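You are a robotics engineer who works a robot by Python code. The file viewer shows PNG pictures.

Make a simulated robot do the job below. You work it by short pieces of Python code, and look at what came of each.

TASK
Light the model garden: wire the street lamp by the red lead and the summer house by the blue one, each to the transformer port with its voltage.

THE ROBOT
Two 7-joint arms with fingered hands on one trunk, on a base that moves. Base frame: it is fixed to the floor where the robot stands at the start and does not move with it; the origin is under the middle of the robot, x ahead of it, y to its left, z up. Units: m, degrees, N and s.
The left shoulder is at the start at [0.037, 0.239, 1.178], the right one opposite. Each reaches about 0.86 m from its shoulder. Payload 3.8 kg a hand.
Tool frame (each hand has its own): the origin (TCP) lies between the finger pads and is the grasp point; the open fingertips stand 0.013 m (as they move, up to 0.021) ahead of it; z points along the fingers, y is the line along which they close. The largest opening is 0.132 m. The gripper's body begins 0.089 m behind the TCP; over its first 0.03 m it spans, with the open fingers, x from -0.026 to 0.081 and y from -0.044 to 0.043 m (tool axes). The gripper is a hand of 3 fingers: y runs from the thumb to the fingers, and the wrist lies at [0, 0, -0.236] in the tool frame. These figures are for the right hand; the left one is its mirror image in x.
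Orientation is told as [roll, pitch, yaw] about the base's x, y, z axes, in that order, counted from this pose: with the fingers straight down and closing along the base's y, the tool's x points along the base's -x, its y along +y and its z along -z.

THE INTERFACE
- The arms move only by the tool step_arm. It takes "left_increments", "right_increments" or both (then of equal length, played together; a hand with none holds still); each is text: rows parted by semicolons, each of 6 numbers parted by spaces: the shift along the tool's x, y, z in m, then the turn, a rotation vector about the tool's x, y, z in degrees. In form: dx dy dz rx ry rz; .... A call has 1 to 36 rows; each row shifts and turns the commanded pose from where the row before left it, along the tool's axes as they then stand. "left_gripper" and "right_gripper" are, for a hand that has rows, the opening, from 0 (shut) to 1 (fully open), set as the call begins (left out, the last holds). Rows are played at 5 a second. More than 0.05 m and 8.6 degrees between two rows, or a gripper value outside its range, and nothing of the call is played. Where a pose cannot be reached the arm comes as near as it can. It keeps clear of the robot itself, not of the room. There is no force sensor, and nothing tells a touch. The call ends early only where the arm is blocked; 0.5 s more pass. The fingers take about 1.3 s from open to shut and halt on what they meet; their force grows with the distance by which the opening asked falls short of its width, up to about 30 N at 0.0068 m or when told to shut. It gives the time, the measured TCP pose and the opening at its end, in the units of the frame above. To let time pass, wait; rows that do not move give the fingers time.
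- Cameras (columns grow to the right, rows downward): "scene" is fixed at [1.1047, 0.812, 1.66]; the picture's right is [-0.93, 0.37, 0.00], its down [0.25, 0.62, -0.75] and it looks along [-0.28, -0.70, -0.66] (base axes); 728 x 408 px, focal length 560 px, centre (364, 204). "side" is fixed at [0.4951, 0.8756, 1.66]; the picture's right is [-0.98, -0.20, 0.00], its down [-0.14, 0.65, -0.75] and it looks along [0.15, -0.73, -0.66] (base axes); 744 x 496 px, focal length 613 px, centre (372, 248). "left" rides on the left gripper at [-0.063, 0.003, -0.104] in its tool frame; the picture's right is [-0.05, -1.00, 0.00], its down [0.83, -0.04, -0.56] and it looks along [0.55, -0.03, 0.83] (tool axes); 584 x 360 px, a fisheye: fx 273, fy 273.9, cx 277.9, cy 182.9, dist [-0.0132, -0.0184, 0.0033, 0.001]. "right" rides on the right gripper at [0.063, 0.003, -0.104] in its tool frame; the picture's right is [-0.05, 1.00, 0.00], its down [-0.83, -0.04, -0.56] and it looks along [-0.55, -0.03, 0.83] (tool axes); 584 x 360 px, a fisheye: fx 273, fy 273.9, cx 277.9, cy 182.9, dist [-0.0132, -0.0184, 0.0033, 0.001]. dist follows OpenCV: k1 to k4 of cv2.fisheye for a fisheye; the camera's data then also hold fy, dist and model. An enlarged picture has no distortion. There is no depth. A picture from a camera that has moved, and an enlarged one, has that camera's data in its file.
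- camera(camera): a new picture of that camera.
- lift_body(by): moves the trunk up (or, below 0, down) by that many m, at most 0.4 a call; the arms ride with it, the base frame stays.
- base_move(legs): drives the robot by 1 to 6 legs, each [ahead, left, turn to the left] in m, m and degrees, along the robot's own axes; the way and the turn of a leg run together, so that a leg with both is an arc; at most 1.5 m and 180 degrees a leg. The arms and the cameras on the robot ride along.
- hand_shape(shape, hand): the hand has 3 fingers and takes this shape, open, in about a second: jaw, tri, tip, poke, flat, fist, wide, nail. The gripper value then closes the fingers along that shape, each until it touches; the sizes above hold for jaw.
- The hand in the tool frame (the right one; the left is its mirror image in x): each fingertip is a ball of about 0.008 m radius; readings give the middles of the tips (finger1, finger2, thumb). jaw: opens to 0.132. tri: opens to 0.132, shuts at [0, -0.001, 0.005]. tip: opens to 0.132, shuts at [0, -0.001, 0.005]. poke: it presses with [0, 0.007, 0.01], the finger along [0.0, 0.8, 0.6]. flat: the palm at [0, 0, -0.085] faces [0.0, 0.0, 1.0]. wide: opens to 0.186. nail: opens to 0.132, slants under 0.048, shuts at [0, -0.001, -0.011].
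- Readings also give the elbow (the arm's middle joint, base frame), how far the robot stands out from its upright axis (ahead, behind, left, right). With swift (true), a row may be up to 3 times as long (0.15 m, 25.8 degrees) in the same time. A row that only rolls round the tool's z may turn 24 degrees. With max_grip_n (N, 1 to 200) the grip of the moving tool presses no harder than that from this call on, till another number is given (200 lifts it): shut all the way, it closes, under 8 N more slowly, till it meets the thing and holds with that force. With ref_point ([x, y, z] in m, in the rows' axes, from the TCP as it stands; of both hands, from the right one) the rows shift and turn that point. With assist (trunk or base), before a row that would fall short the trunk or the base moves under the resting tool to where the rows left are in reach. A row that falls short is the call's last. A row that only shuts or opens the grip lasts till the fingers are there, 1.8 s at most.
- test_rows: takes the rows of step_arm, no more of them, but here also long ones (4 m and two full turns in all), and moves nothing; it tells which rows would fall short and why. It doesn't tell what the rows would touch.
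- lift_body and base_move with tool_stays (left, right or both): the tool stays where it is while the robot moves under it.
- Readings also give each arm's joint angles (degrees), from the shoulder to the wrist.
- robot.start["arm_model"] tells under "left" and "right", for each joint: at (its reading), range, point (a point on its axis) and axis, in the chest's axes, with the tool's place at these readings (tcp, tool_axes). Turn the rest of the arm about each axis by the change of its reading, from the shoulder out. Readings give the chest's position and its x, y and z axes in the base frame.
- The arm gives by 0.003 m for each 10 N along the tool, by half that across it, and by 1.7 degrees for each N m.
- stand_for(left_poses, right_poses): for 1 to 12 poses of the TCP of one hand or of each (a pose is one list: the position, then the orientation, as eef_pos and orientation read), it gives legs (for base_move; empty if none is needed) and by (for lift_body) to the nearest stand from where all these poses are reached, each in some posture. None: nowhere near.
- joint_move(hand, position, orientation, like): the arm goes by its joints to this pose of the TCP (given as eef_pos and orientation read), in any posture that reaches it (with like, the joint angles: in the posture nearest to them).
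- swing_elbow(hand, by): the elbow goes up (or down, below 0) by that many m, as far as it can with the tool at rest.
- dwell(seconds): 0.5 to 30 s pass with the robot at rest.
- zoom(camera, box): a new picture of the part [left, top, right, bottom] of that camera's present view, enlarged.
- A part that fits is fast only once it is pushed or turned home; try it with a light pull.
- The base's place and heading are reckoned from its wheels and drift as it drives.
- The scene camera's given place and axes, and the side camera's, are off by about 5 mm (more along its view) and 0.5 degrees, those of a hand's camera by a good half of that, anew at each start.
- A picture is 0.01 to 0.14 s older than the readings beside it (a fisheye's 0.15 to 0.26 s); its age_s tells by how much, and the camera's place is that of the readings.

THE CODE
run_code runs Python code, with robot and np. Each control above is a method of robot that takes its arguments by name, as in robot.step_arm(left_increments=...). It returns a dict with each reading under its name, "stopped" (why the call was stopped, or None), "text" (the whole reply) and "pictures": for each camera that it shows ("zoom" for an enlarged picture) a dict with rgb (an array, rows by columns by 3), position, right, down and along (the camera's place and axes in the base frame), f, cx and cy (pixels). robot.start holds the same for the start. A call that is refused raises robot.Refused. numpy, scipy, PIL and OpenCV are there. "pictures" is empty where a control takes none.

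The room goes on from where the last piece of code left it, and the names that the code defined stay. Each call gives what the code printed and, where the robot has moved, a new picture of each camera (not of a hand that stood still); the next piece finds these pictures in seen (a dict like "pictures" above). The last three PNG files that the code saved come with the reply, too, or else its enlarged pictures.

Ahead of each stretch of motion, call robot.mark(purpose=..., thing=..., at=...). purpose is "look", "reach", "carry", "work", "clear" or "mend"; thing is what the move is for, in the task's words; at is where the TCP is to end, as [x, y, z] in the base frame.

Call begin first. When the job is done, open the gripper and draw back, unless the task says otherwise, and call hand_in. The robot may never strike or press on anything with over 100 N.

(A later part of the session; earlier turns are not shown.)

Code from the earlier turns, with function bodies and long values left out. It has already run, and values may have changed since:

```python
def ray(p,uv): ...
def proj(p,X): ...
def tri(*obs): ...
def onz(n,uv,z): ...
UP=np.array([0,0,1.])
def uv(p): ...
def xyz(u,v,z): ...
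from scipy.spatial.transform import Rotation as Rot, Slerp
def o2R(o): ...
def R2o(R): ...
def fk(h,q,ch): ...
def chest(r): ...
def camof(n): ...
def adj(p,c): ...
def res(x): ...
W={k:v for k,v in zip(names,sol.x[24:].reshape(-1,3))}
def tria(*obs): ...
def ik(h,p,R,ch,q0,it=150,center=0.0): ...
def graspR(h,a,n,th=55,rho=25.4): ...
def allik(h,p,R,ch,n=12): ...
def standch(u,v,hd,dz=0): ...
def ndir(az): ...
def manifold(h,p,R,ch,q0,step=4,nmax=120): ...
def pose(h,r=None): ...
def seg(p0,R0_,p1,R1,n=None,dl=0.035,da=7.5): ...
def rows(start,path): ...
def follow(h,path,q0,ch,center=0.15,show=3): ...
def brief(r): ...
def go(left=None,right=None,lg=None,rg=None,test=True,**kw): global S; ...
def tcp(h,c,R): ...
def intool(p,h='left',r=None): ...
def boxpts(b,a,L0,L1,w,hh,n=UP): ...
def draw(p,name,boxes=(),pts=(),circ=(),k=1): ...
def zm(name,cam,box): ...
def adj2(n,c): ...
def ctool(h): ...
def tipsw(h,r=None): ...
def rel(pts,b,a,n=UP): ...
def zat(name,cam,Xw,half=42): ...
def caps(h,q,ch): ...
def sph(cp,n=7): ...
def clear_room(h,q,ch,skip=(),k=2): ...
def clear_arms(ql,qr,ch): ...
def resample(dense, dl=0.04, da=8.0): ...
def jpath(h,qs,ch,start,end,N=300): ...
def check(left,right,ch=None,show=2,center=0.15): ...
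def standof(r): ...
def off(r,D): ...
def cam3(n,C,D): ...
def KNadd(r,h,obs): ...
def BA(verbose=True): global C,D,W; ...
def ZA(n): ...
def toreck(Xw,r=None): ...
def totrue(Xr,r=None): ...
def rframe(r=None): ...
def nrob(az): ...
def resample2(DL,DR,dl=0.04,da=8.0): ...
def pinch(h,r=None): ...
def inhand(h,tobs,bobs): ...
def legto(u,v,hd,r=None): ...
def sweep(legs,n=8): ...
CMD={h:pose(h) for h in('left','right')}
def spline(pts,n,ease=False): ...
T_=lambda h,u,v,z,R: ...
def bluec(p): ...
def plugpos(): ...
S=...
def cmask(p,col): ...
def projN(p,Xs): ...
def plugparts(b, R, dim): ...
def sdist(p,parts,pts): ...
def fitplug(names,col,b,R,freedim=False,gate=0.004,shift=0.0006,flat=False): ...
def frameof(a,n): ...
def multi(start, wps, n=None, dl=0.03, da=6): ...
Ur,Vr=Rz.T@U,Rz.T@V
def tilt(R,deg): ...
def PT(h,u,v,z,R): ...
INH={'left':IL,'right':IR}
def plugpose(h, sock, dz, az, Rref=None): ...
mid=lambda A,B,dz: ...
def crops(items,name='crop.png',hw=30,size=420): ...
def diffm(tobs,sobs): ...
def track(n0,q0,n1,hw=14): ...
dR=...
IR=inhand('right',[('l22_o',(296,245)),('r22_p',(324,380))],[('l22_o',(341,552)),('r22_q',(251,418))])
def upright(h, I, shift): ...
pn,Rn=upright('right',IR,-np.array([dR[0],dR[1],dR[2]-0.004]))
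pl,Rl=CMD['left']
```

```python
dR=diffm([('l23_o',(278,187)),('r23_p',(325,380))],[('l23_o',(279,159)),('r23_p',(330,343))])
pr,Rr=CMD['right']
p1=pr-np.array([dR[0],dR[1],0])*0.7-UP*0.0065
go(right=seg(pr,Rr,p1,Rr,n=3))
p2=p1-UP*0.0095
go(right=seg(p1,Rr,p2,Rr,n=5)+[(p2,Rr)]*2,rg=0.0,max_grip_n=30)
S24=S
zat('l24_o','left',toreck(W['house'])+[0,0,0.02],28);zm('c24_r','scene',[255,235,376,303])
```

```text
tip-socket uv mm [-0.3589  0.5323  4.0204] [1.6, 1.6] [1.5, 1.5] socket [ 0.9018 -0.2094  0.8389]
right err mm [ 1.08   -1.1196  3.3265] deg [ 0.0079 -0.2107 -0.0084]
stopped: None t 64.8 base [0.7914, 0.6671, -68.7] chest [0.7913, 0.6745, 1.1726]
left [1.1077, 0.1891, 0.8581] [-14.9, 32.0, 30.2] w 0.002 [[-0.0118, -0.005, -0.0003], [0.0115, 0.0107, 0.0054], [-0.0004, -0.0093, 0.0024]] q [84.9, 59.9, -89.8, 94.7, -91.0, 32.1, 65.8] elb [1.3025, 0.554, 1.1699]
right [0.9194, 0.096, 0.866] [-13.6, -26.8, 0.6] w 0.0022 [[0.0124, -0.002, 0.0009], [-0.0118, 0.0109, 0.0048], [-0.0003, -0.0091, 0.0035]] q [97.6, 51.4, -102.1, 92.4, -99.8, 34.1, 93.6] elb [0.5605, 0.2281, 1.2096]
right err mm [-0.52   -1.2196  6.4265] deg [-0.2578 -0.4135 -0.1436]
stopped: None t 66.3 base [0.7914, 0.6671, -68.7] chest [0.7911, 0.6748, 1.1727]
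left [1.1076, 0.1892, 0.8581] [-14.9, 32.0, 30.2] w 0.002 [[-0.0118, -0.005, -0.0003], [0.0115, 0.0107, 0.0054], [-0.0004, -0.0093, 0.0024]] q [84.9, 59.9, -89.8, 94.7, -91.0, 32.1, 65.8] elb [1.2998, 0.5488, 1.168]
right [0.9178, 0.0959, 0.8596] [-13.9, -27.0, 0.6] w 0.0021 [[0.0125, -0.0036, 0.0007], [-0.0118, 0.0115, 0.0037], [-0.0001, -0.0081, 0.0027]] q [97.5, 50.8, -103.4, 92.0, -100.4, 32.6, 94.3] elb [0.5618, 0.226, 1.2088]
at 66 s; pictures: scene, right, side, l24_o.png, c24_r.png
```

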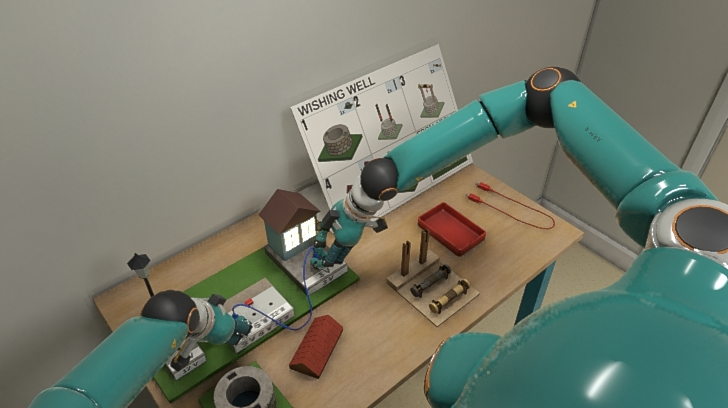

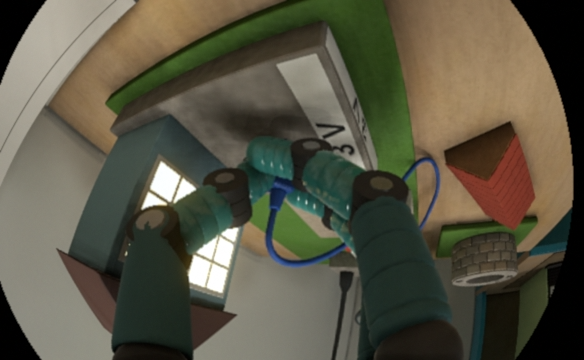

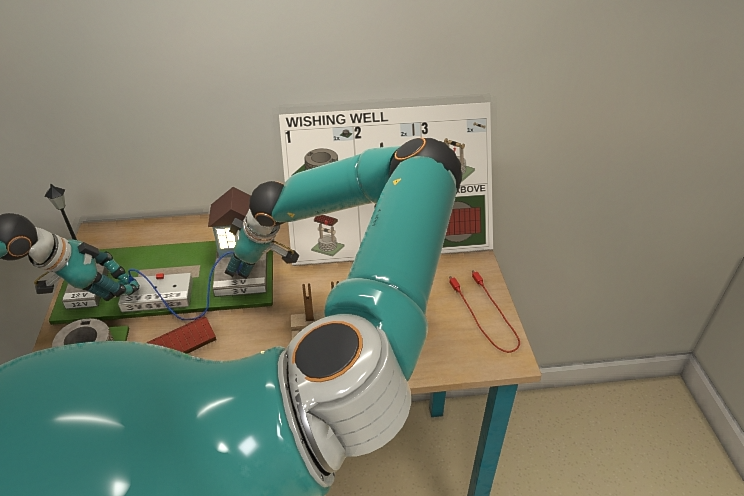

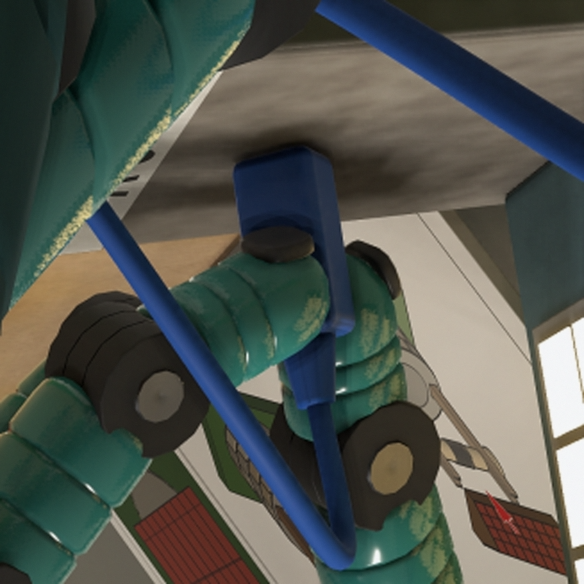

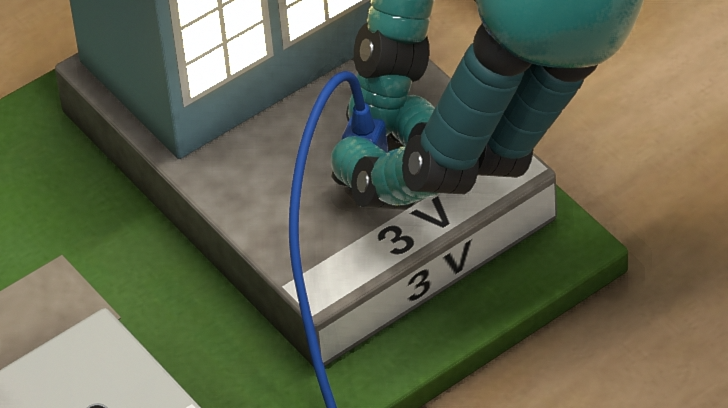

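```python
b_,e=tria(('l24_o',(318,402)),('c24_r',(362,110)));s_,e2=tria(('l23_o',(279,159)),('c_house',(368.5,180.5)));print('boot - socket',uv(b_-s_)*1000,e,e2)
pr,Rr=CMD['right'];pm=pose('right')[0]
p2=np.array([pr[0]-0.0004,pr[1]-0.0008,pm[2]+0.0016])
go(right=seg(pr,Rr,p2,Rr,n=3)+[(p2,Rr)]*2)
zm('c25_r','scene',[255,235,376,303]);print(track('c24_r',(362,110),'c25_r',10))
ch=chest(S)
br=toreck(W['r1b']);ar=toreck(W['r1t'])-br;ar[2]=0;ar/=np.linalg.norm(ar)
cr=br+ar*0.0138;cr[2]=0.808;GP=graspR('right',ar,UP,57,26)
for o in allik('right',tcp('right',cr,GP),GP,ch):
    print('--')
    for q,m,el in manifold('right',tcp('right',cr,GP),GP,ch,o[0])[::2]: print('   ',np.round(q),round(m),uv(el))
```

```text
boot - socket [ 0.018  -0.4491 34.0325] [0.5, 0.5] [0.0, 0.0]
right err mm [-1.02   -0.3196  0.8   ] deg [0.0941 0.0903 0.0363]
stopped: None t 68.5 base [0.7914, 0.6671, -68.7] chest [0.7915, 0.674, 1.1727]
left [1.1093, 0.1891, 0.8588] [-14.9, 32.0, 30.2] w 0.0012 [[-0.0124, -0.0032, 0.0018], [0.0121, 0.0106, 0.0049], [-0.0002, -0.0087, 0.0041]] q [85.0, 60.0, -89.8, 94.8, -91.1, 32.1, 65.9] elb [1.3013, 0.5506, 1.1696]
right [0.9169, 0.096, 0.862] [-13.5, -26.5, 0.6] w 0.0021 [[0.0125, -0.0036, 0.0007], [-0.0116, 0.012, 0.0054], [-0.0001, -0.0081, 0.0027]] q [97.9, 51.1, -103.1, 92.2, -99.6, 33.4, 93.7] elb [0.564, 0.227, 1.2106]
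(array([362.5 , 102.25]), 0.84)
--
    [ 91.  25. 146.  92. -31. -89. -70.] 1 [0.6791 0.0156 1.1256]
    [ 84.  16. 134.  93. -19. -95. -59.] 13 [0.7113 0.0252 1.0751]
    [ 75.   9. 121.  93.  -8. -98. -47.] 17 [0.7311 0.0469 1.0244]
    [ 65.   5. 108.  93.   4. -98. -35.] 17 [0.7383 0.078  0.9771]
    [ 55.   3.  94.  94.  15. -96. -23.] 19 [0.7332 0.1161 0.9357]
    [ 44.   3.  80.  94.  26. -92. -12.] 23 [0.7159 0.159  0.9022]
    [ 33.   6.  66.  93.  36. -85.  -1.] 29 [0.6869 0.2045 0.8792]
    [ 24.  13.  53.  93.  45. -77.   9.] 36 [0.6469 0.2497 0.8696]
    [ 15.  21.  40.  93.  54. -67.  18.] 44 [0.5986 0.2901 0.8761]
    [  8.  32.  28.  92.  62. -55.  26.] 52 [0.5467 0.3209 0.8997]
    [  4.  44.  16.  92.  69. -43.  34.] 52 [0.4972 0.338  0.9387]
    [  1.  56.   4.  92.  76. -30.  41.] 52 [0.456  0.3394 0.9886]
    [  2.  68. -10.  92.  82. -17.  47.] 52 [0.4278 0.3261 1.0421]
    [  7.  79. -25.  92.  85.  -5.  54.] 52 [0.4144 0.304  1.0891]
    [ 11.  82. -32.  92.  76.  -1.  67.] 52 [0.4121 0.2932 1.1065]
    [ 12.  83. -34.  92.  60.  -0.  84.] 52 [0.4119 0.2916 1.1088]
    [ 12.  83. -34.  92.  34.  -0. 109.] 52 [0.4118 0.291  1.1098]
    [ 12.  83. -34.  92.  17.  -0. 126.] 46 [0.4118 0.2907 1.1102]
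    [ 12.  83. -34.  92.   0.  -0. 143.] 29 [0.4117 0.2905 1.1105]
    [ 12.  83. -35.  92. -17.  -0. 160.] 12 [0.4117 0.2903 1.1108]
--
    [ 12.  83. -35.  92. 157.   0. -14.] 7 [0.4117 0.2902 1.111 ]
    [ 12.  83. -35.  92. 140.   0.   3.] 24 [0.4117 0.2899 1.1114]
    [ 13.  83. -35.  92. 124.   0.  20.] 40 [0.4116 0.2894 1.1121]
    [ 13.  84. -36.  93. 107.   1.  38.] 51 [0.4115 0.2881 1.1139]
    [ 22.  88. -51.  93.  95.   7.  54.] 51 [0.412  0.2701 1.1373]
    [ 36.  91. -69.  93.  97.  13.  58.] 51 [0.4155 0.2507 1.1585]
    [ 50.  92. -88.  94.  98.  18.  60.] 50 [0.4207 0.2327 1.175 ]
    [  64.   91. -106.   94.  100.   23.   62.] 41 [0.4279 0.2143 1.1895]
    [  78.   89. -125.   93.  102.   29.   65.] 22 [0.4383 0.1928 1.2035]
    [  89.   84. -143.   93.  105.   36.   68.] 4 [0.4548 0.1649 1.2174]
--
    [ 12.  83. -35.  92. 159.   0. -15.] 5 [0.4117 0.2902 1.111 ]
    [ 12.  83. -35.  92. 142.   0.   2.] 22 [0.4117 0.2899 1.1113]
    [ 13.  83. -35.  92. 125.   0.  19.] 39 [0.4117 0.2895 1.112 ]
    [ 13.  84. -36.  93. 108.   1.  36.] 51 [0.4116 0.2883 1.1137]
    [ 16.  85. -42.  93.  96.   3.  50.] 51 [0.4113 0.2813 1.1233]
    [ 28.  89. -59.  93.  96.  10.  56.] 51 [0.4133 0.261  1.1477]
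    [ 49.  92. -87.  94.  98.  18.  60.] 50 [0.4205 0.2336 1.1743]
    [  63.   91. -105.   94.   99.   23.   62.] 42 [0.4275 0.2152 1.1888]
    [  77.   89. -124.   93.  102.   29.   65.] 23 [0.4377 0.1939 1.2028]
    [  89.   84. -142.   93.  105.   36.   68.] 5 [0.4538 0.1664 1.2168]
--
    [  12.   83.  -35.   92.  -47.   -0. -169.] 3 [0.4117 0.2898 1.1115]
    [  13.   83.  -35.   92.  -64.   -1. -152.] 20 [0.4116 0.2891 1.1125]
    [  14.   84.  -38.   93.  -80.   -2. -135.] 37 [0.4114 0.2863 1.1165]
    [  22.   88.  -50.   93.  -85.   -7. -126.] 46 [0.4119 0.2711 1.1362]
    [  35.   91.  -68.   93.  -84.  -13. -122.] 50 [0.4153 0.2515 1.1577]
    [  56.   92.  -96.   94.  -81.  -20. -119.] 50 [0.4237 0.2245 1.1818]
    [  70.   90. -115.   93.  -80.  -26. -117.] 32 [0.4321 0.205  1.1959]
    [  83.   87. -133.   93.  -77.  -32. -114.] 14 [0.4448 0.1811 1.21  ]
--
    [  21.   15.   48.   93. -132.   74. -168.] 4 [0.6324 0.2631 0.8699]
    [  13.   24.   36.   92. -124.   63. -160.] 12 [0.5824 0.3011 0.8818]
    [   7.   35.   24.   92. -116.   51. -152.] 20 [0.5306 0.3279 0.9105]
    [   3.   48.   12.   92. -109.   39. -144.] 28 [0.4831 0.3401 0.9536]
    [   1.   60.   -0.   92. -102.   25. -137.] 35 [0.4456 0.3366 1.0054]
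    [   3.   72.  -14.   92.  -97.   13. -131.] 41 [0.4221 0.3196 1.0582]
    [  11.   82.  -32.   92. -101.    1. -117.] 52 [0.4121 0.2938 1.1056]
    [  12.   83.  -34.   92. -117.    1. -100.] 47 [0.4119 0.2917 1.1087]
    [  12.   83.  -34.   92. -134.    0.  -83.] 30 [0.4118 0.2911 1.1096]
    [  12.   83.  -34.   92. -151.    0.  -65.] 13 [0.4118 0.2908 1.11  ]
--
    [ 91.  25. 145.  92. -30. -90. -70.] 2 [0.6805 0.0157 1.1237]
    [ 83.  16. 133.  93. -19. -95. -58.] 14 [0.7123 0.0258 1.0732]
    [ 75.   9. 121.  93.  -7. -98. -46.] 17 [0.7316 0.0479 1.0226]
    [ 65.   5. 108.  93.   5. -98. -34.] 17 [0.7384 0.0794 0.9754]
    [ 54.   2.  94.  94.  16. -96. -23.] 19 [0.7327 0.1176 0.9343]
    [ 38.   4.  73.  93.  31. -89.  -6.] 26 [0.7017 0.1833 0.8884]
    [ 28.   9.  59.  93.  41. -81.   4.] 32 [0.6666 0.2291 0.8722]
    [ 19.  17.  46.  93.  50. -72.  14.] 40 [0.6218 0.2723 0.871 ]
    [ 11.  27.  33.  92.  58. -61.  22.] 50 [0.5708 0.3082 0.8867]
    [  6.  38.  21.  92.  66. -49.  30.] 52 [0.5194 0.332  0.919 ]
    [  2.  50.   9.  92.  73. -36.  37.] 52 [0.4737 0.3408 0.9646]
    [  1.  63.  -3.  92.  79. -23.  44.] 52 [0.439  0.3339 1.0174]
    [  4.  74. -18.  92.  84. -10.  50.] 52 [0.4188 0.3146 1.0691]
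    [ 10.  81. -30.  92.  83.  -2.  59.] 52 [0.4125 0.296  1.1022]
    [ 11.  82. -33.  92.  67.  -1.  76.] 52 [0.4119 0.2921 1.1082]
    [ 12.  83. -34.  92.  51.  -0.  93.] 52 [0.4118 0.2913 1.1093]
    [ 12.  83. -34.  92.  34.  -0. 110.] 52 [0.4118 0.2909 1.1099]
    [ 12.  83. -34.  92.  17.  -0. 127.] 45 [0.4118 0.2907 1.1102]
    [ 12.  83. -34.  92.  -0.  -0. 144.] 28 [0.4117 0.2905 1.1105]
    [ 12.  83. -35.  92. -17.  -0. 161.] 11 [0.4117 0.2903 1.1108]
at 69 s; pictures: scene, right, side, c25_r.png
```

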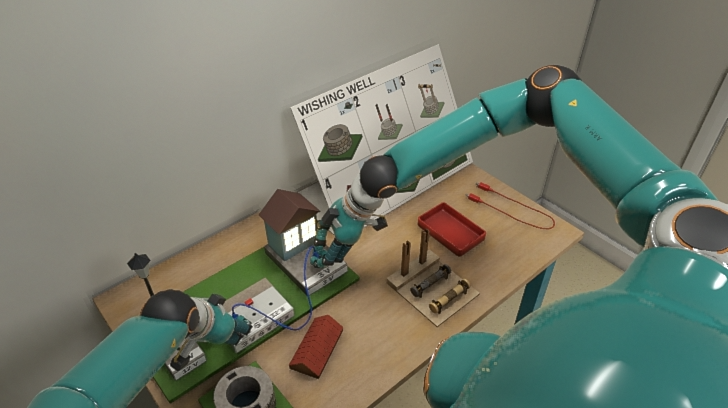

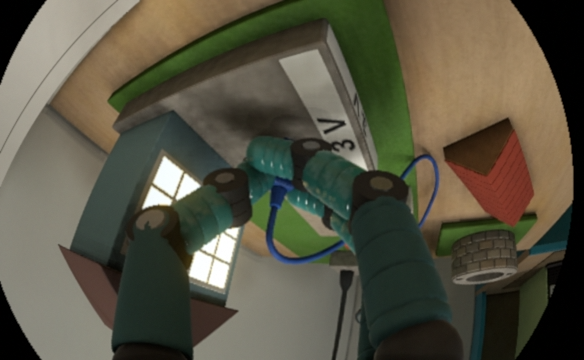

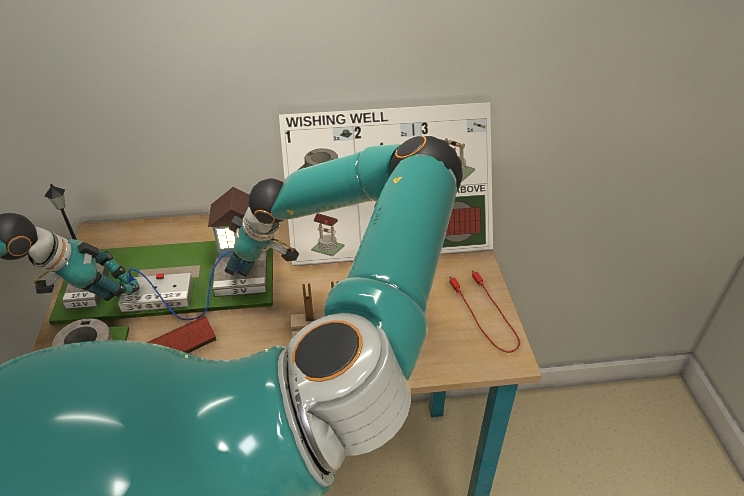

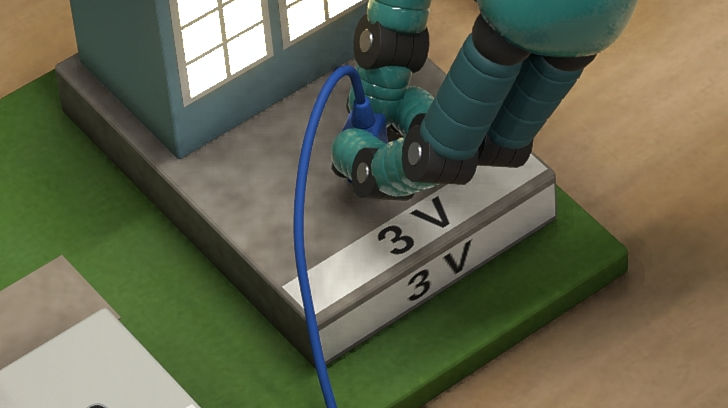

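```python
S25=S
zat('l25_o','left',toreck(W['house'])+[0,0,0.02],28);zm('r25_q','right',[215,105,355,245])
```

```text
at 69 s; pictures: l25_o.png, r25_q.png
```

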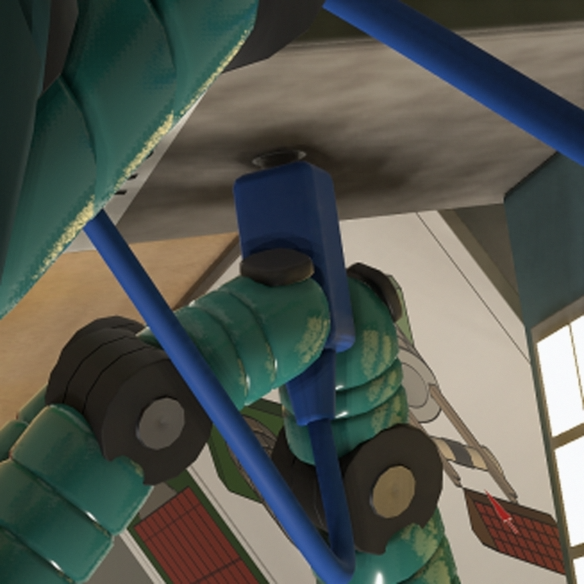

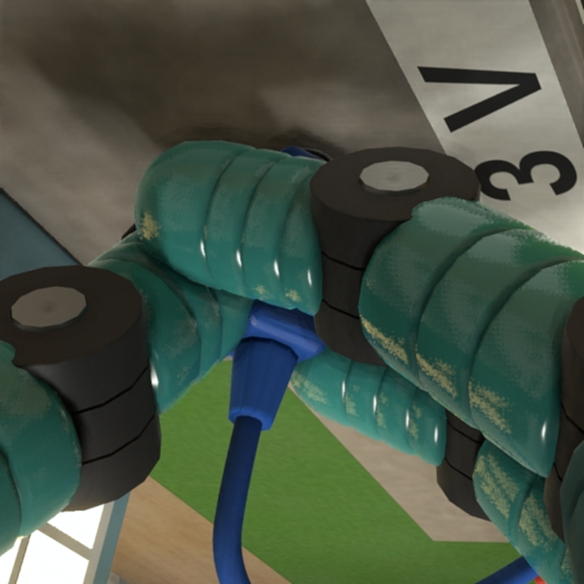

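```python
pr,Rr=CMD['right'];pl,Rl=CMD['left']
robot.mark(purpose="work",thing="blue plugs pressed home",at=list(map(float,pr-UP*0.003)))
r1_=np.array([pr[0],pr[1],0.8545]);r2_=np.array([pr[0],pr[1],0.8578]);l1_=np.array([pl[0],pl[1],0.8540]);l2_=np.array([pl[0],pl[1],0.8566])
go(right=seg(pr,Rr,r1_,Rr,n=3)+[(r1_,Rr)]*2+[(r2_,Rr)]*2,left=seg(pl,Rl,l1_,Rl,n=3)+[(l1_,Rl)]*2+[(l2_,Rl)]*2)
zm('c26_r','scene',[255,235,376,303]);zm('c26_l','scene',[190,290,311,358]);zat('l26_o','left',toreck(W['house'])+[0,0,0.02],28)
print(track('c24_r',(362,110),'c26_r',10),track('c20_l',(267,142),'c26_l',10))
```

```text
left err mm [ 0.5439 -0.2509  0.8   ] deg [ 0.1431  0.0032 -0.2472]
right err mm [-0.52   -0.7196  2.2   ] deg [ 0.008  -0.2106  0.0916]
stopped: None t 70.7 base [0.7914, 0.6671, -68.7] chest [0.7912, 0.6747, 1.1727]
left [1.1093, 0.1892, 0.8574] [-15.0, 31.9, 30.0] w 0.0013 [[-0.0128, -0.0052, 0.0005], [0.0121, 0.0106, 0.0049], [-0.0003, -0.0087, 0.0031]] q [84.7, 59.9, -89.7, 94.6, -91.1, 32.0, 65.7] elb [1.3032, 0.5475, 1.1677]
right [0.9174, 0.0956, 0.86] [-13.6, -26.8, 0.7] w 0.0019 [[0.0125, -0.0036, 0.0007], [-0.0116, 0.0114, 0.0042], [-0.0001, -0.0081, 0.0027]] q [97.5, 51.0, -103.0, 92.1, -100.1, 33.2, 93.9] elb [0.5611, 0.2265, 1.2054]
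(array([364.5, 106. ]), 0.92) (array([264.75, 141.  ]), 0.99)
at 71 s; pictures: scene, side, c26_r.png, c26_l.png, l26_o.png
```

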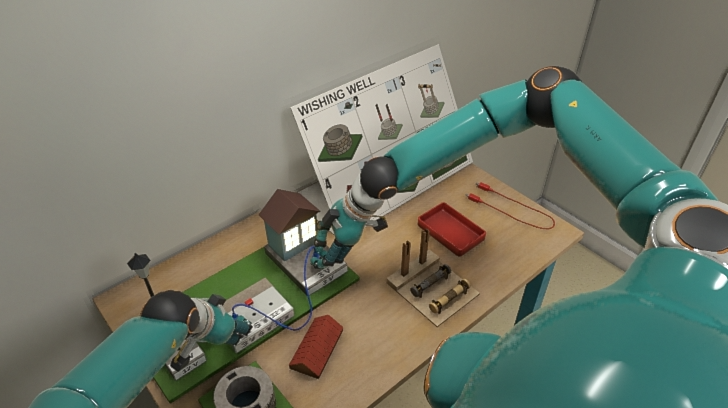

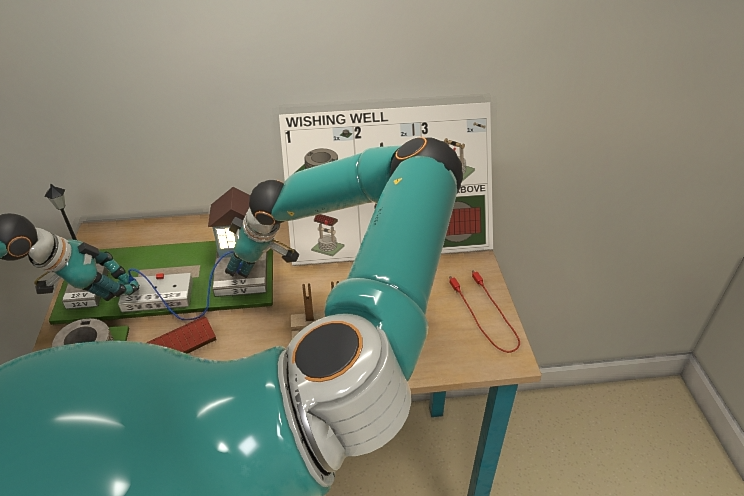

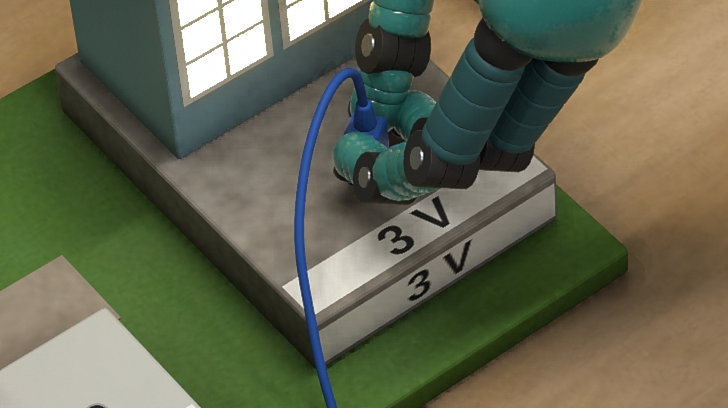

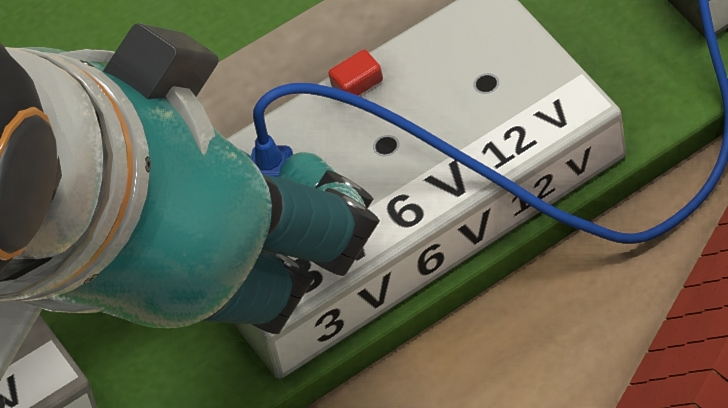

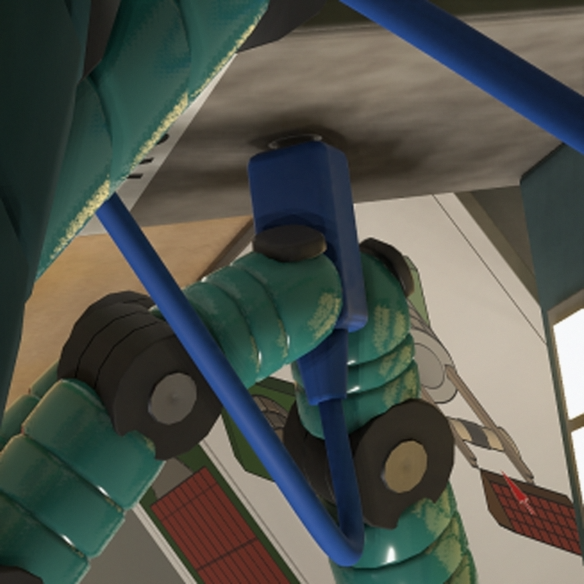

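```python
S26=S
b_,e=tria(('l26_o',(328,397)),('c26_r',(364.5,106)));s_,e2=tria(('l26_o',(296,141)),('c_house',(368.5,180.5)));print('boot - socket',uv(b_-s_)*1000,e,e2)
b_,e=tria(('l25_o',(318,419)),('c25_r',(362.5,102.25)));s_,e2=tria(('l25_o',(279,159)),('c_house',(368.5,180.5)));print('boot - socket',uv(b_-s_)*1000,e,e2)
crops([('l24_o',(285,175),[]),('l25_o',(285,175),[]),('l26_o',(300,157),[])],hw=70,size=420)
zm('r26_q','right',[215,105,355,245])
```

```text
boot - socket [-0.7301  0.2456 35.8164] [0.6, 0.6] [0.3, 0.3]
boot - socket [-0.887  -0.8649 36.3846] [0.4, 0.4] [0.2, 0.2]
at 71 s; pictures: crop.png, r26_q.png
```

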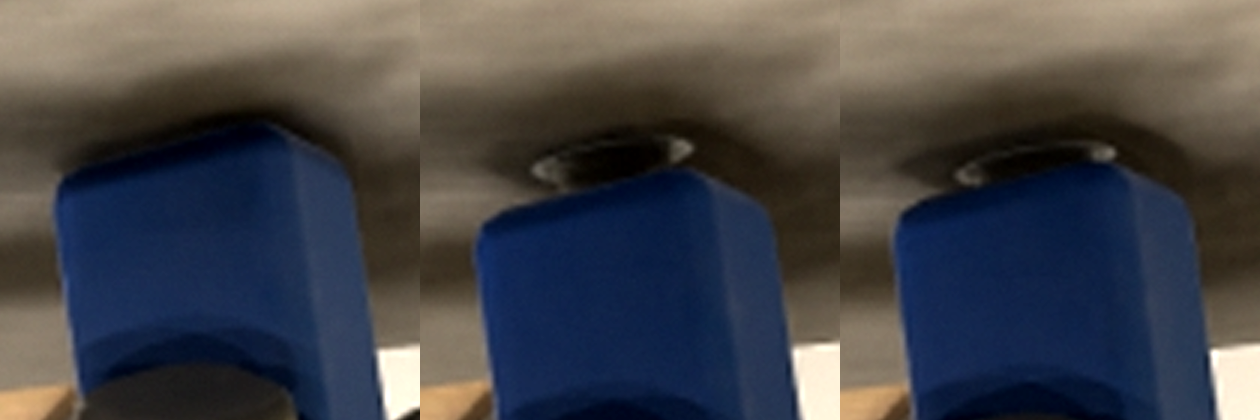

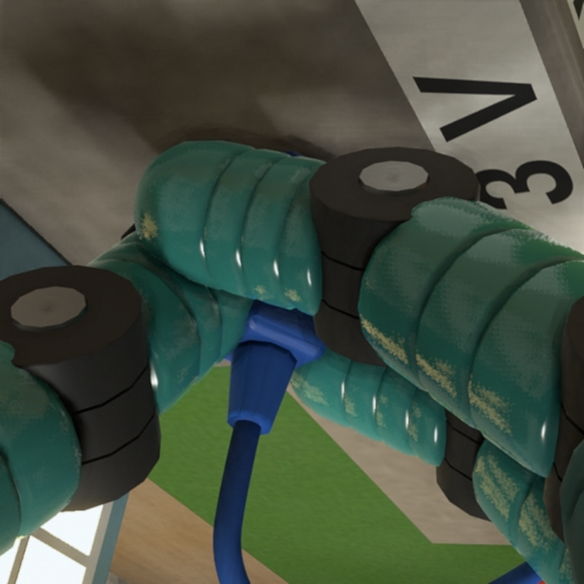

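```python
pr,Rr=CMD['right']
r1_=np.array([pr[0],pr[1],0.8515])+Ur*0.0005
go(right=seg(pr,Rr,r1_,Rr,n=3)+[(r1_,Rr)]*3)
S27=S
def houseplug(tag):
    zm(f'c{tag}_r','scene',[255,235,376,303]);zat(f'l{tag}_o','left',toreck(W['house'])+[0,0,0.02],28)
    qc,v=track('c26_r',(364.5,106),f'c{tag}_r',10);ql,v2=track('l26_o',(328,397),f'l{tag}_o',22);qs,v3=track('l26_o',(140,160),f'l{tag}_o',22)
    b_,e=tria((f'l{tag}_o',ql),(f'c{tag}_r',qc));s_,e2=tria((f'l{tag}_o',np.array([296,141])+qs-[140,160]),('c_house',(368.5,180.5)));print(qc,v,ql,v2,qs,v3,'boot - socket',uv(b_-s_)*1000,e,e2)
houseplug(27)
```

```text
right err mm [-1.6927 -0.1826  6.2   ] deg [-0.345 -0.515  0.011]
stopped: None t 72.0 base [0.7914, 0.6671, -68.7] chest [0.7902, 0.6746, 1.1729]
left [1.1092, 0.1893, 0.8573] [-15.0, 31.9, 30.1] w 0.0013 [[-0.0128, -0.0052, 0.0005], [0.0121, 0.0106, 0.0049], [-0.0005, -0.0081, 0.0035]] q [84.7, 59.8, -89.7, 94.5, -91.1, 31.9, 65.7] elb [1.3032, 0.5475, 1.1677]
right [0.9167, 0.0963, 0.8577] [-14.0, -27.1, 0.8] w 0.0023 [[0.0125, -0.0036, 0.0007], [-0.0116, 0.0114, 0.0042], [-0.0001, -0.0081, 0.0027]] q [97.0, 50.9, -102.9, 91.9, -100.8, 32.7, 94.2] elb [0.5622, 0.2282, 1.2067]
[362.   110.75] 0.92 [329.5  383.75] 0.82 [140.   160.25] 0.96 boot - socket [ 0.2988  0.0885 34.1858] [0.7, 0.7] [0.3, 0.3]
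at 72 s; pictures: scene, side, c27_r.png, l27_o.png
```

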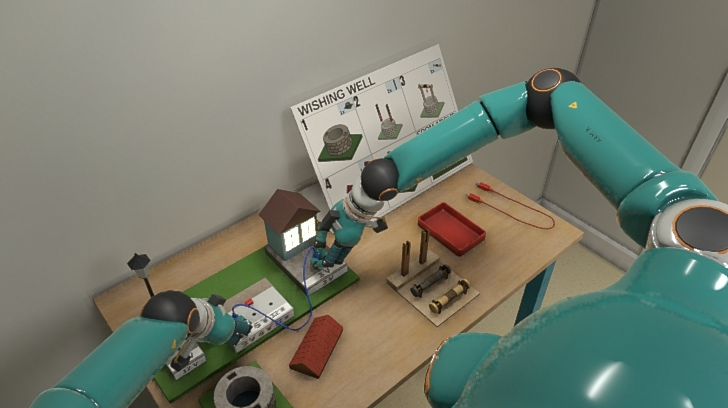

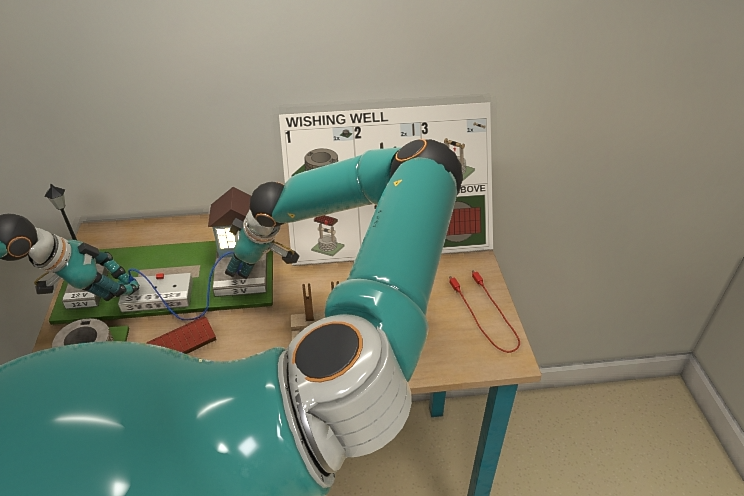

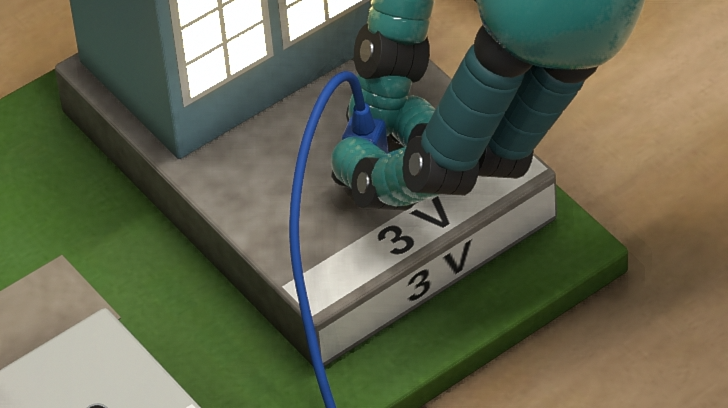

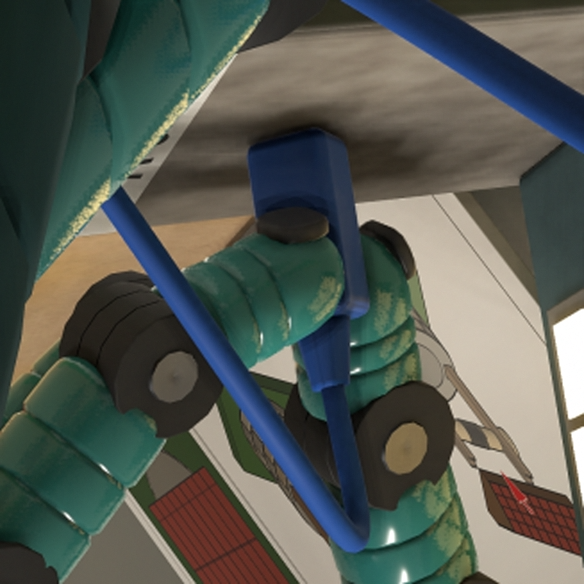

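```python
pr,Rr=CMD['right'];pl,Rl=CMD['left']
r1_=np.array([pr[0]-0.001,pr[1],0.8543]);l1_=np.array([pl[0],pl[1],0.8560])
robot.mark(purpose="clear",thing="blue lead",at=list(map(float,r1_-Rr[:,2]*0.05)))
go(right=[(r1_,Rr)],left=[(l1_,Rl)])
def out(p,R):
    nn=-R[:,2]*[1,1,0];nn/=np.linalg.norm(nn)
    return [(p+nn*a_+UP*b_,R) for a_,b_ in((0.0003,0.0),(0.002,0.002),(0.008,0.006),(0.018,0.016),(0.03,0.035),(0.04,0.055))]
go(right=out(r1_,Rr),left=out(l1_,Rl),rg=0.11,lg=0.11)
S28=S
zm('s28_h','side',[180,230,304,312]);zm('s28_t','side',[100,250,224,332]);zm('c28_r','scene',[255,235,376,303])
```

```text
left err mm [ 0.4439 -0.1509  1.3   ] deg [ 0.1431  0.0033 -0.1472]
right err mm [-1.0927  0.0174  3.7   ] deg [-0.1686 -0.4125 -0.0985]
stopped: None t 72.4 base [0.7914, 0.6671, -68.7] chest [0.7905, 0.6742, 1.1727]
left [1.1092, 0.1893, 0.8573] [-15.0, 31.9, 30.1] w 0.0013 [[-0.0128, -0.0052, 0.0005], [0.0121, 0.0106, 0.0049], [-0.0004, -0.0079, 0.0032]] q [84.7, 59.9, -89.7, 94.6, -91.1, 32.0, 65.7] elb [1.3022, 0.5486, 1.1709]
right [0.9163, 0.0965, 0.858] [-13.8, -27.0, 0.6] w 0.0022 [[0.0125, -0.0036, 0.0007], [-0.0116, 0.0114, 0.0042], [-0.0001, -0.0081, 0.0027]] q [97.1, 51.0, -102.8, 92.0, -100.5, 32.9, 94.0] elb [0.5572, 0.2257, 1.2048]
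left err mm [-0.9952  0.1076 -0.4   ] deg [ 0.2165  0.0459 -0.2001]
right err mm [-0.3068 -0.6329  0.    ] deg [-0.0826 -0.1116 -0.0532]
stopped: None t 74.9 base [0.7914, 0.6672, -68.7] chest [0.7896, 0.6751, 1.1725]
left [1.1294, 0.2232, 0.9106] [-14.9, 31.9, 30.1] w 0.0146 [[-0.0124, 0.0156, 0.0053], [0.0109, 0.0161, 0.006], [0.0003, -0.0162, 0.0042]] q [87.3, 69.8, -87.4, 104.0, -87.6, 36.0, 64.7] elb [1.3222, 0.5926, 1.2021]
right [0.8817, 0.1145, 0.9093] [-13.7, -26.7, 0.6] w 0.0157 [[0.0121, 0.0159, 0.0049], [-0.0123, 0.0156, 0.0051], [0.0002, -0.0156, 0.0042]] q [102.4, 60.5, -103.0, 103.6, -99.2, 36.3, 95.4] elb [0.5169, 0.2366, 1.2432]
at 75 s; pictures: scene, right, left, side, s28_h.png, s28_t.png, c28_r.png
```

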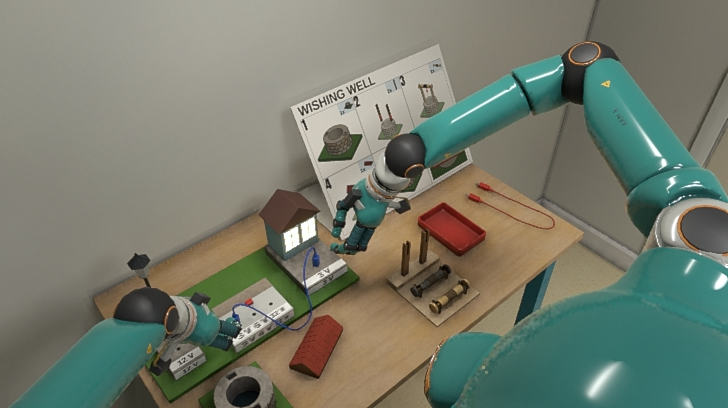

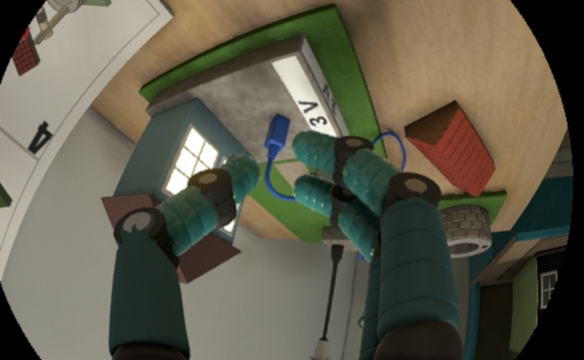

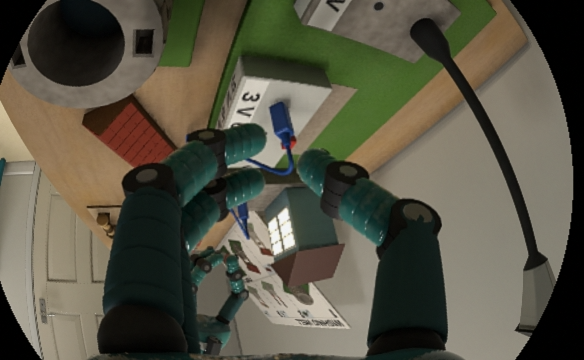

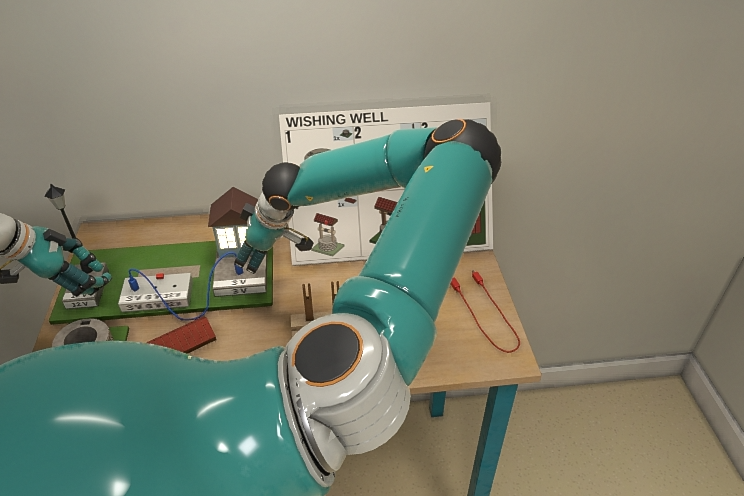

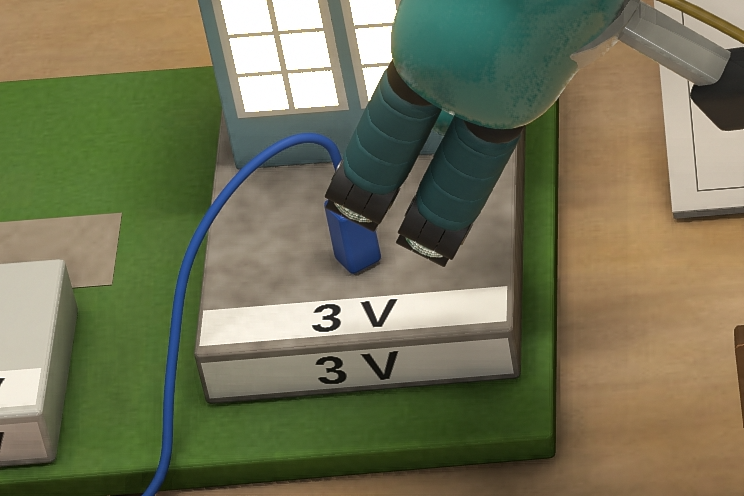

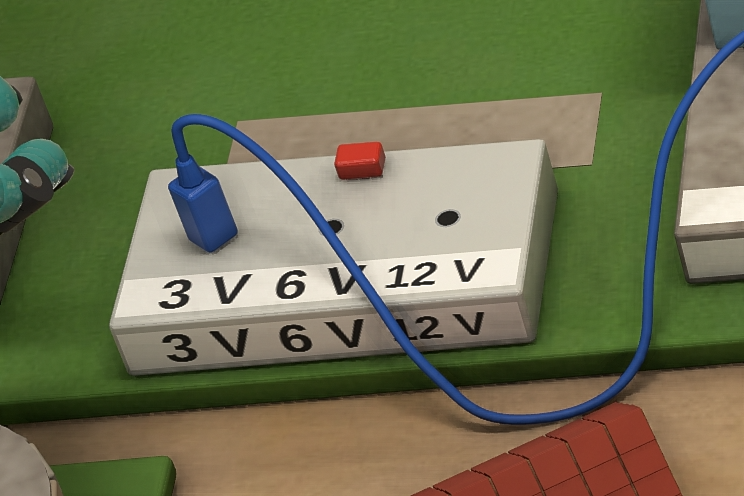

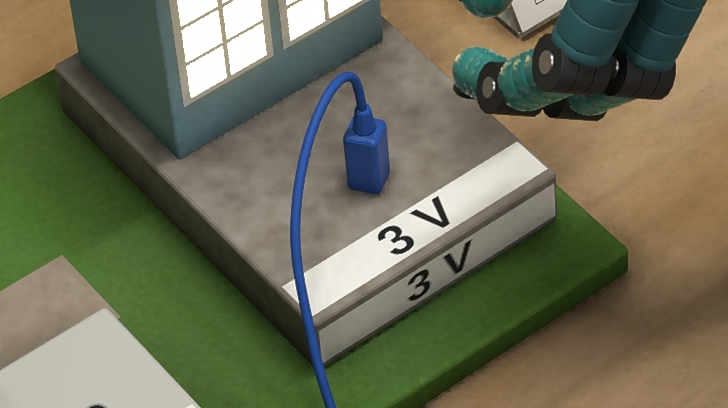

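```python
ch=chest(S)
hov=(tcp('right',cr+UP*0.05-ar*0.015,GP),GP)
pr,Rr=CMD['right']
print('geodesic deg',np.degrees(Rot.from_matrix(Rr.T@GP).as_rotvec()))
def turnpath(start,end,vias,n,tw=None,long=False):
    pts=spline([start[0]]+vias+[end[0]],n);rv=Rot.from_matrix(start[1].T@end[1]).as_rotvec()
    if long: rv=rv*(1-2*np.pi/np.linalg.norm(rv))
    t=np.arange(1,n+1)/n
    if tw is not None: t=np.interp(t,*tw)
    return [(p,start[1]@Rot.from_rotvec(rv*s_).as_matrix()) for p,s_ in zip(pts,t)]
Rp=turnpath((pr,Rr),hov,[toreck(xyz(0.80,-0.13,0.99)),toreck(xyz(0.64,-0.11,0.975))],22)
Q=check(None,Rp,show=2)
print(robot.test_rows(right_increments=rows(CMD['right'],Rp+seg(*hov,tcp('right',cr,GP),GP)))['text'])
```

```text
geodesic deg [  21.0522   41.7127 -152.2409]
0 arms (229, 'g2', 'g2') R [  99.   64.  -95.  107. -101.   45.   89.] 0.0 [(56, 'house', 'th'), (74, 'hplinth', 'f2')]
2 arms (258, 'g2', 'g2') R [  97.   68.  -87.  114. -103.   56.   78.] 0.0 [(69, 'posts', 'f2'), (86, 'house', 'th2')]
4 arms (294, 'g2', 'g2') R [  97.   74.  -83.  120. -105.   62.   66.] 0.0 [(70, 'posts', 'f2'), (111, 'house', 'th2')]
6 arms (335, 'box', 'box') R [  95.   79.  -80.  125. -108.   64.   53.] 0.0 [(72, 'posts', 'g2'), (133, 'rack', 'g2')]
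8 arms (355, 'upper', 'upper') R [  90.   86.  -78.  130. -114.   63.   38.] 0.0 [(69, 'posts', 'g2'), (130, 'rack', 'g2')]
10 arms (356, 'upper', 'upper') R [  82.   94.  -75.  132. -120.   59.   23.] 0.0 [(64, 'posts', 'g2'), (120, 'rack', 'g2')]
12 arms (357, 'upper', 'upper') R [  70.  100.  -70.  132. -128.   51.    9.] 0.0 [(81, 'posts', 'th2'), (117, 'rack', 'g2')]
14 arms (359, 'upper', 'upper') R [  56.  105.  -63.  130. -138.   39.   -1.] 0.0 [(97, 'posts', 'th2'), (106, 'tray', 'g2')]
16 arms (360, 'upper', 'upper') R [  37.  106.  -52.  125. -151.   28.   -7.] 0.0 [(86, 'tray', 'g2'), (107, 'posts', 'th')]
18 arms (362, 'upper', 'upper') R [  -3.   96.  -13.  116. -149.   21.  -35.] 0.0 [(69, 'tray', 'th2'), (90, 'table', 'g2')]
20 arms (362, 'upper', 'upper') R [  -5.   84.   -8.  105. -124.   14.  -85.] 0.0 [(52, 'tray', 'th2'), (63, 'table', 'g2')]
21 arms (362, 'upper', 'upper') R [   2.   89.  -21.  100. -113.    3. -100.] 0.0 [(45, 'tray', 'th'), (47, 'table', 'th2')]
every row is in reach
right fingertips at the last pose, as now bent (base frame): [[0.511, 0.0, 0.829], [0.496, 0.004, 0.811], [0.524, 0.025, 0.809]]
at 75 s; pictures: scene, side
```

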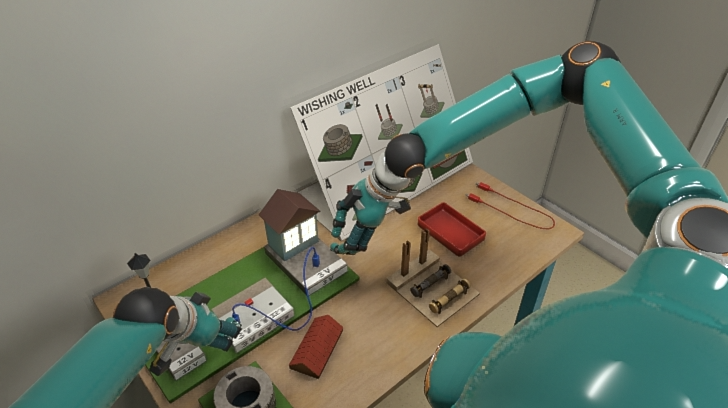

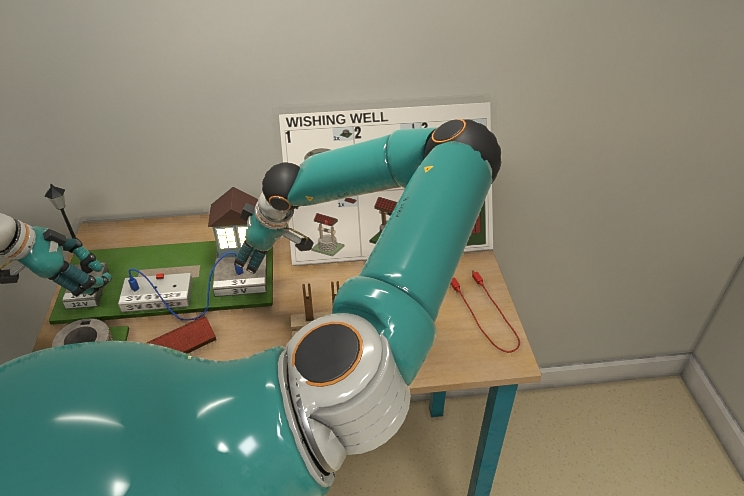

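```python
robot.mark(purpose="reach",thing="red lead's first plug",at=list(map(float,tcp('right',cr,GP))))
go(right=Rp+[Rp[-1]])
S29=S
zm('r29_p','right',[215,105,355,245]);zm('r29_q','right',[300,100,420,220]);zm('c29_p','scene',[440,165,561,233])
```

```text
right err mm [ 1.4647 -0.5706  1.7702] deg [-0.0984 -0.1595  0.2541]
stopped: None t 82.0 base [0.7914, 0.6671, -68.7] chest [0.7903, 0.6728, 1.17]
left [1.1297, 0.2229, 0.9105] [-14.9, 31.9, 30.1] w 0.0146 [[-0.0124, 0.0156, 0.0053], [0.0109, 0.0161, 0.006], [0.0003, -0.0162, 0.0042]] q [88.8, 70.2, -88.7, 104.3, -87.1, 35.4, 64.9] elb [1.3251, 0.5913, 1.2047]
right [0.5049, 0.0292, 0.8672] [34.1, 49.1, 164.6] w 0.0157 [[0.0121, 0.0159, 0.0049], [-0.0123, 0.0156, 0.0051], [0.0002, -0.0156, 0.0042]] q [2.9, 91.2, -24.2, 100.2, -144.2, 1.1, -66.5] elb [0.2824, 0.4205, 1.1539]
at 82 s; pictures: scene, right, side, r29_p.png, r29_q.png, c29_p.png
```

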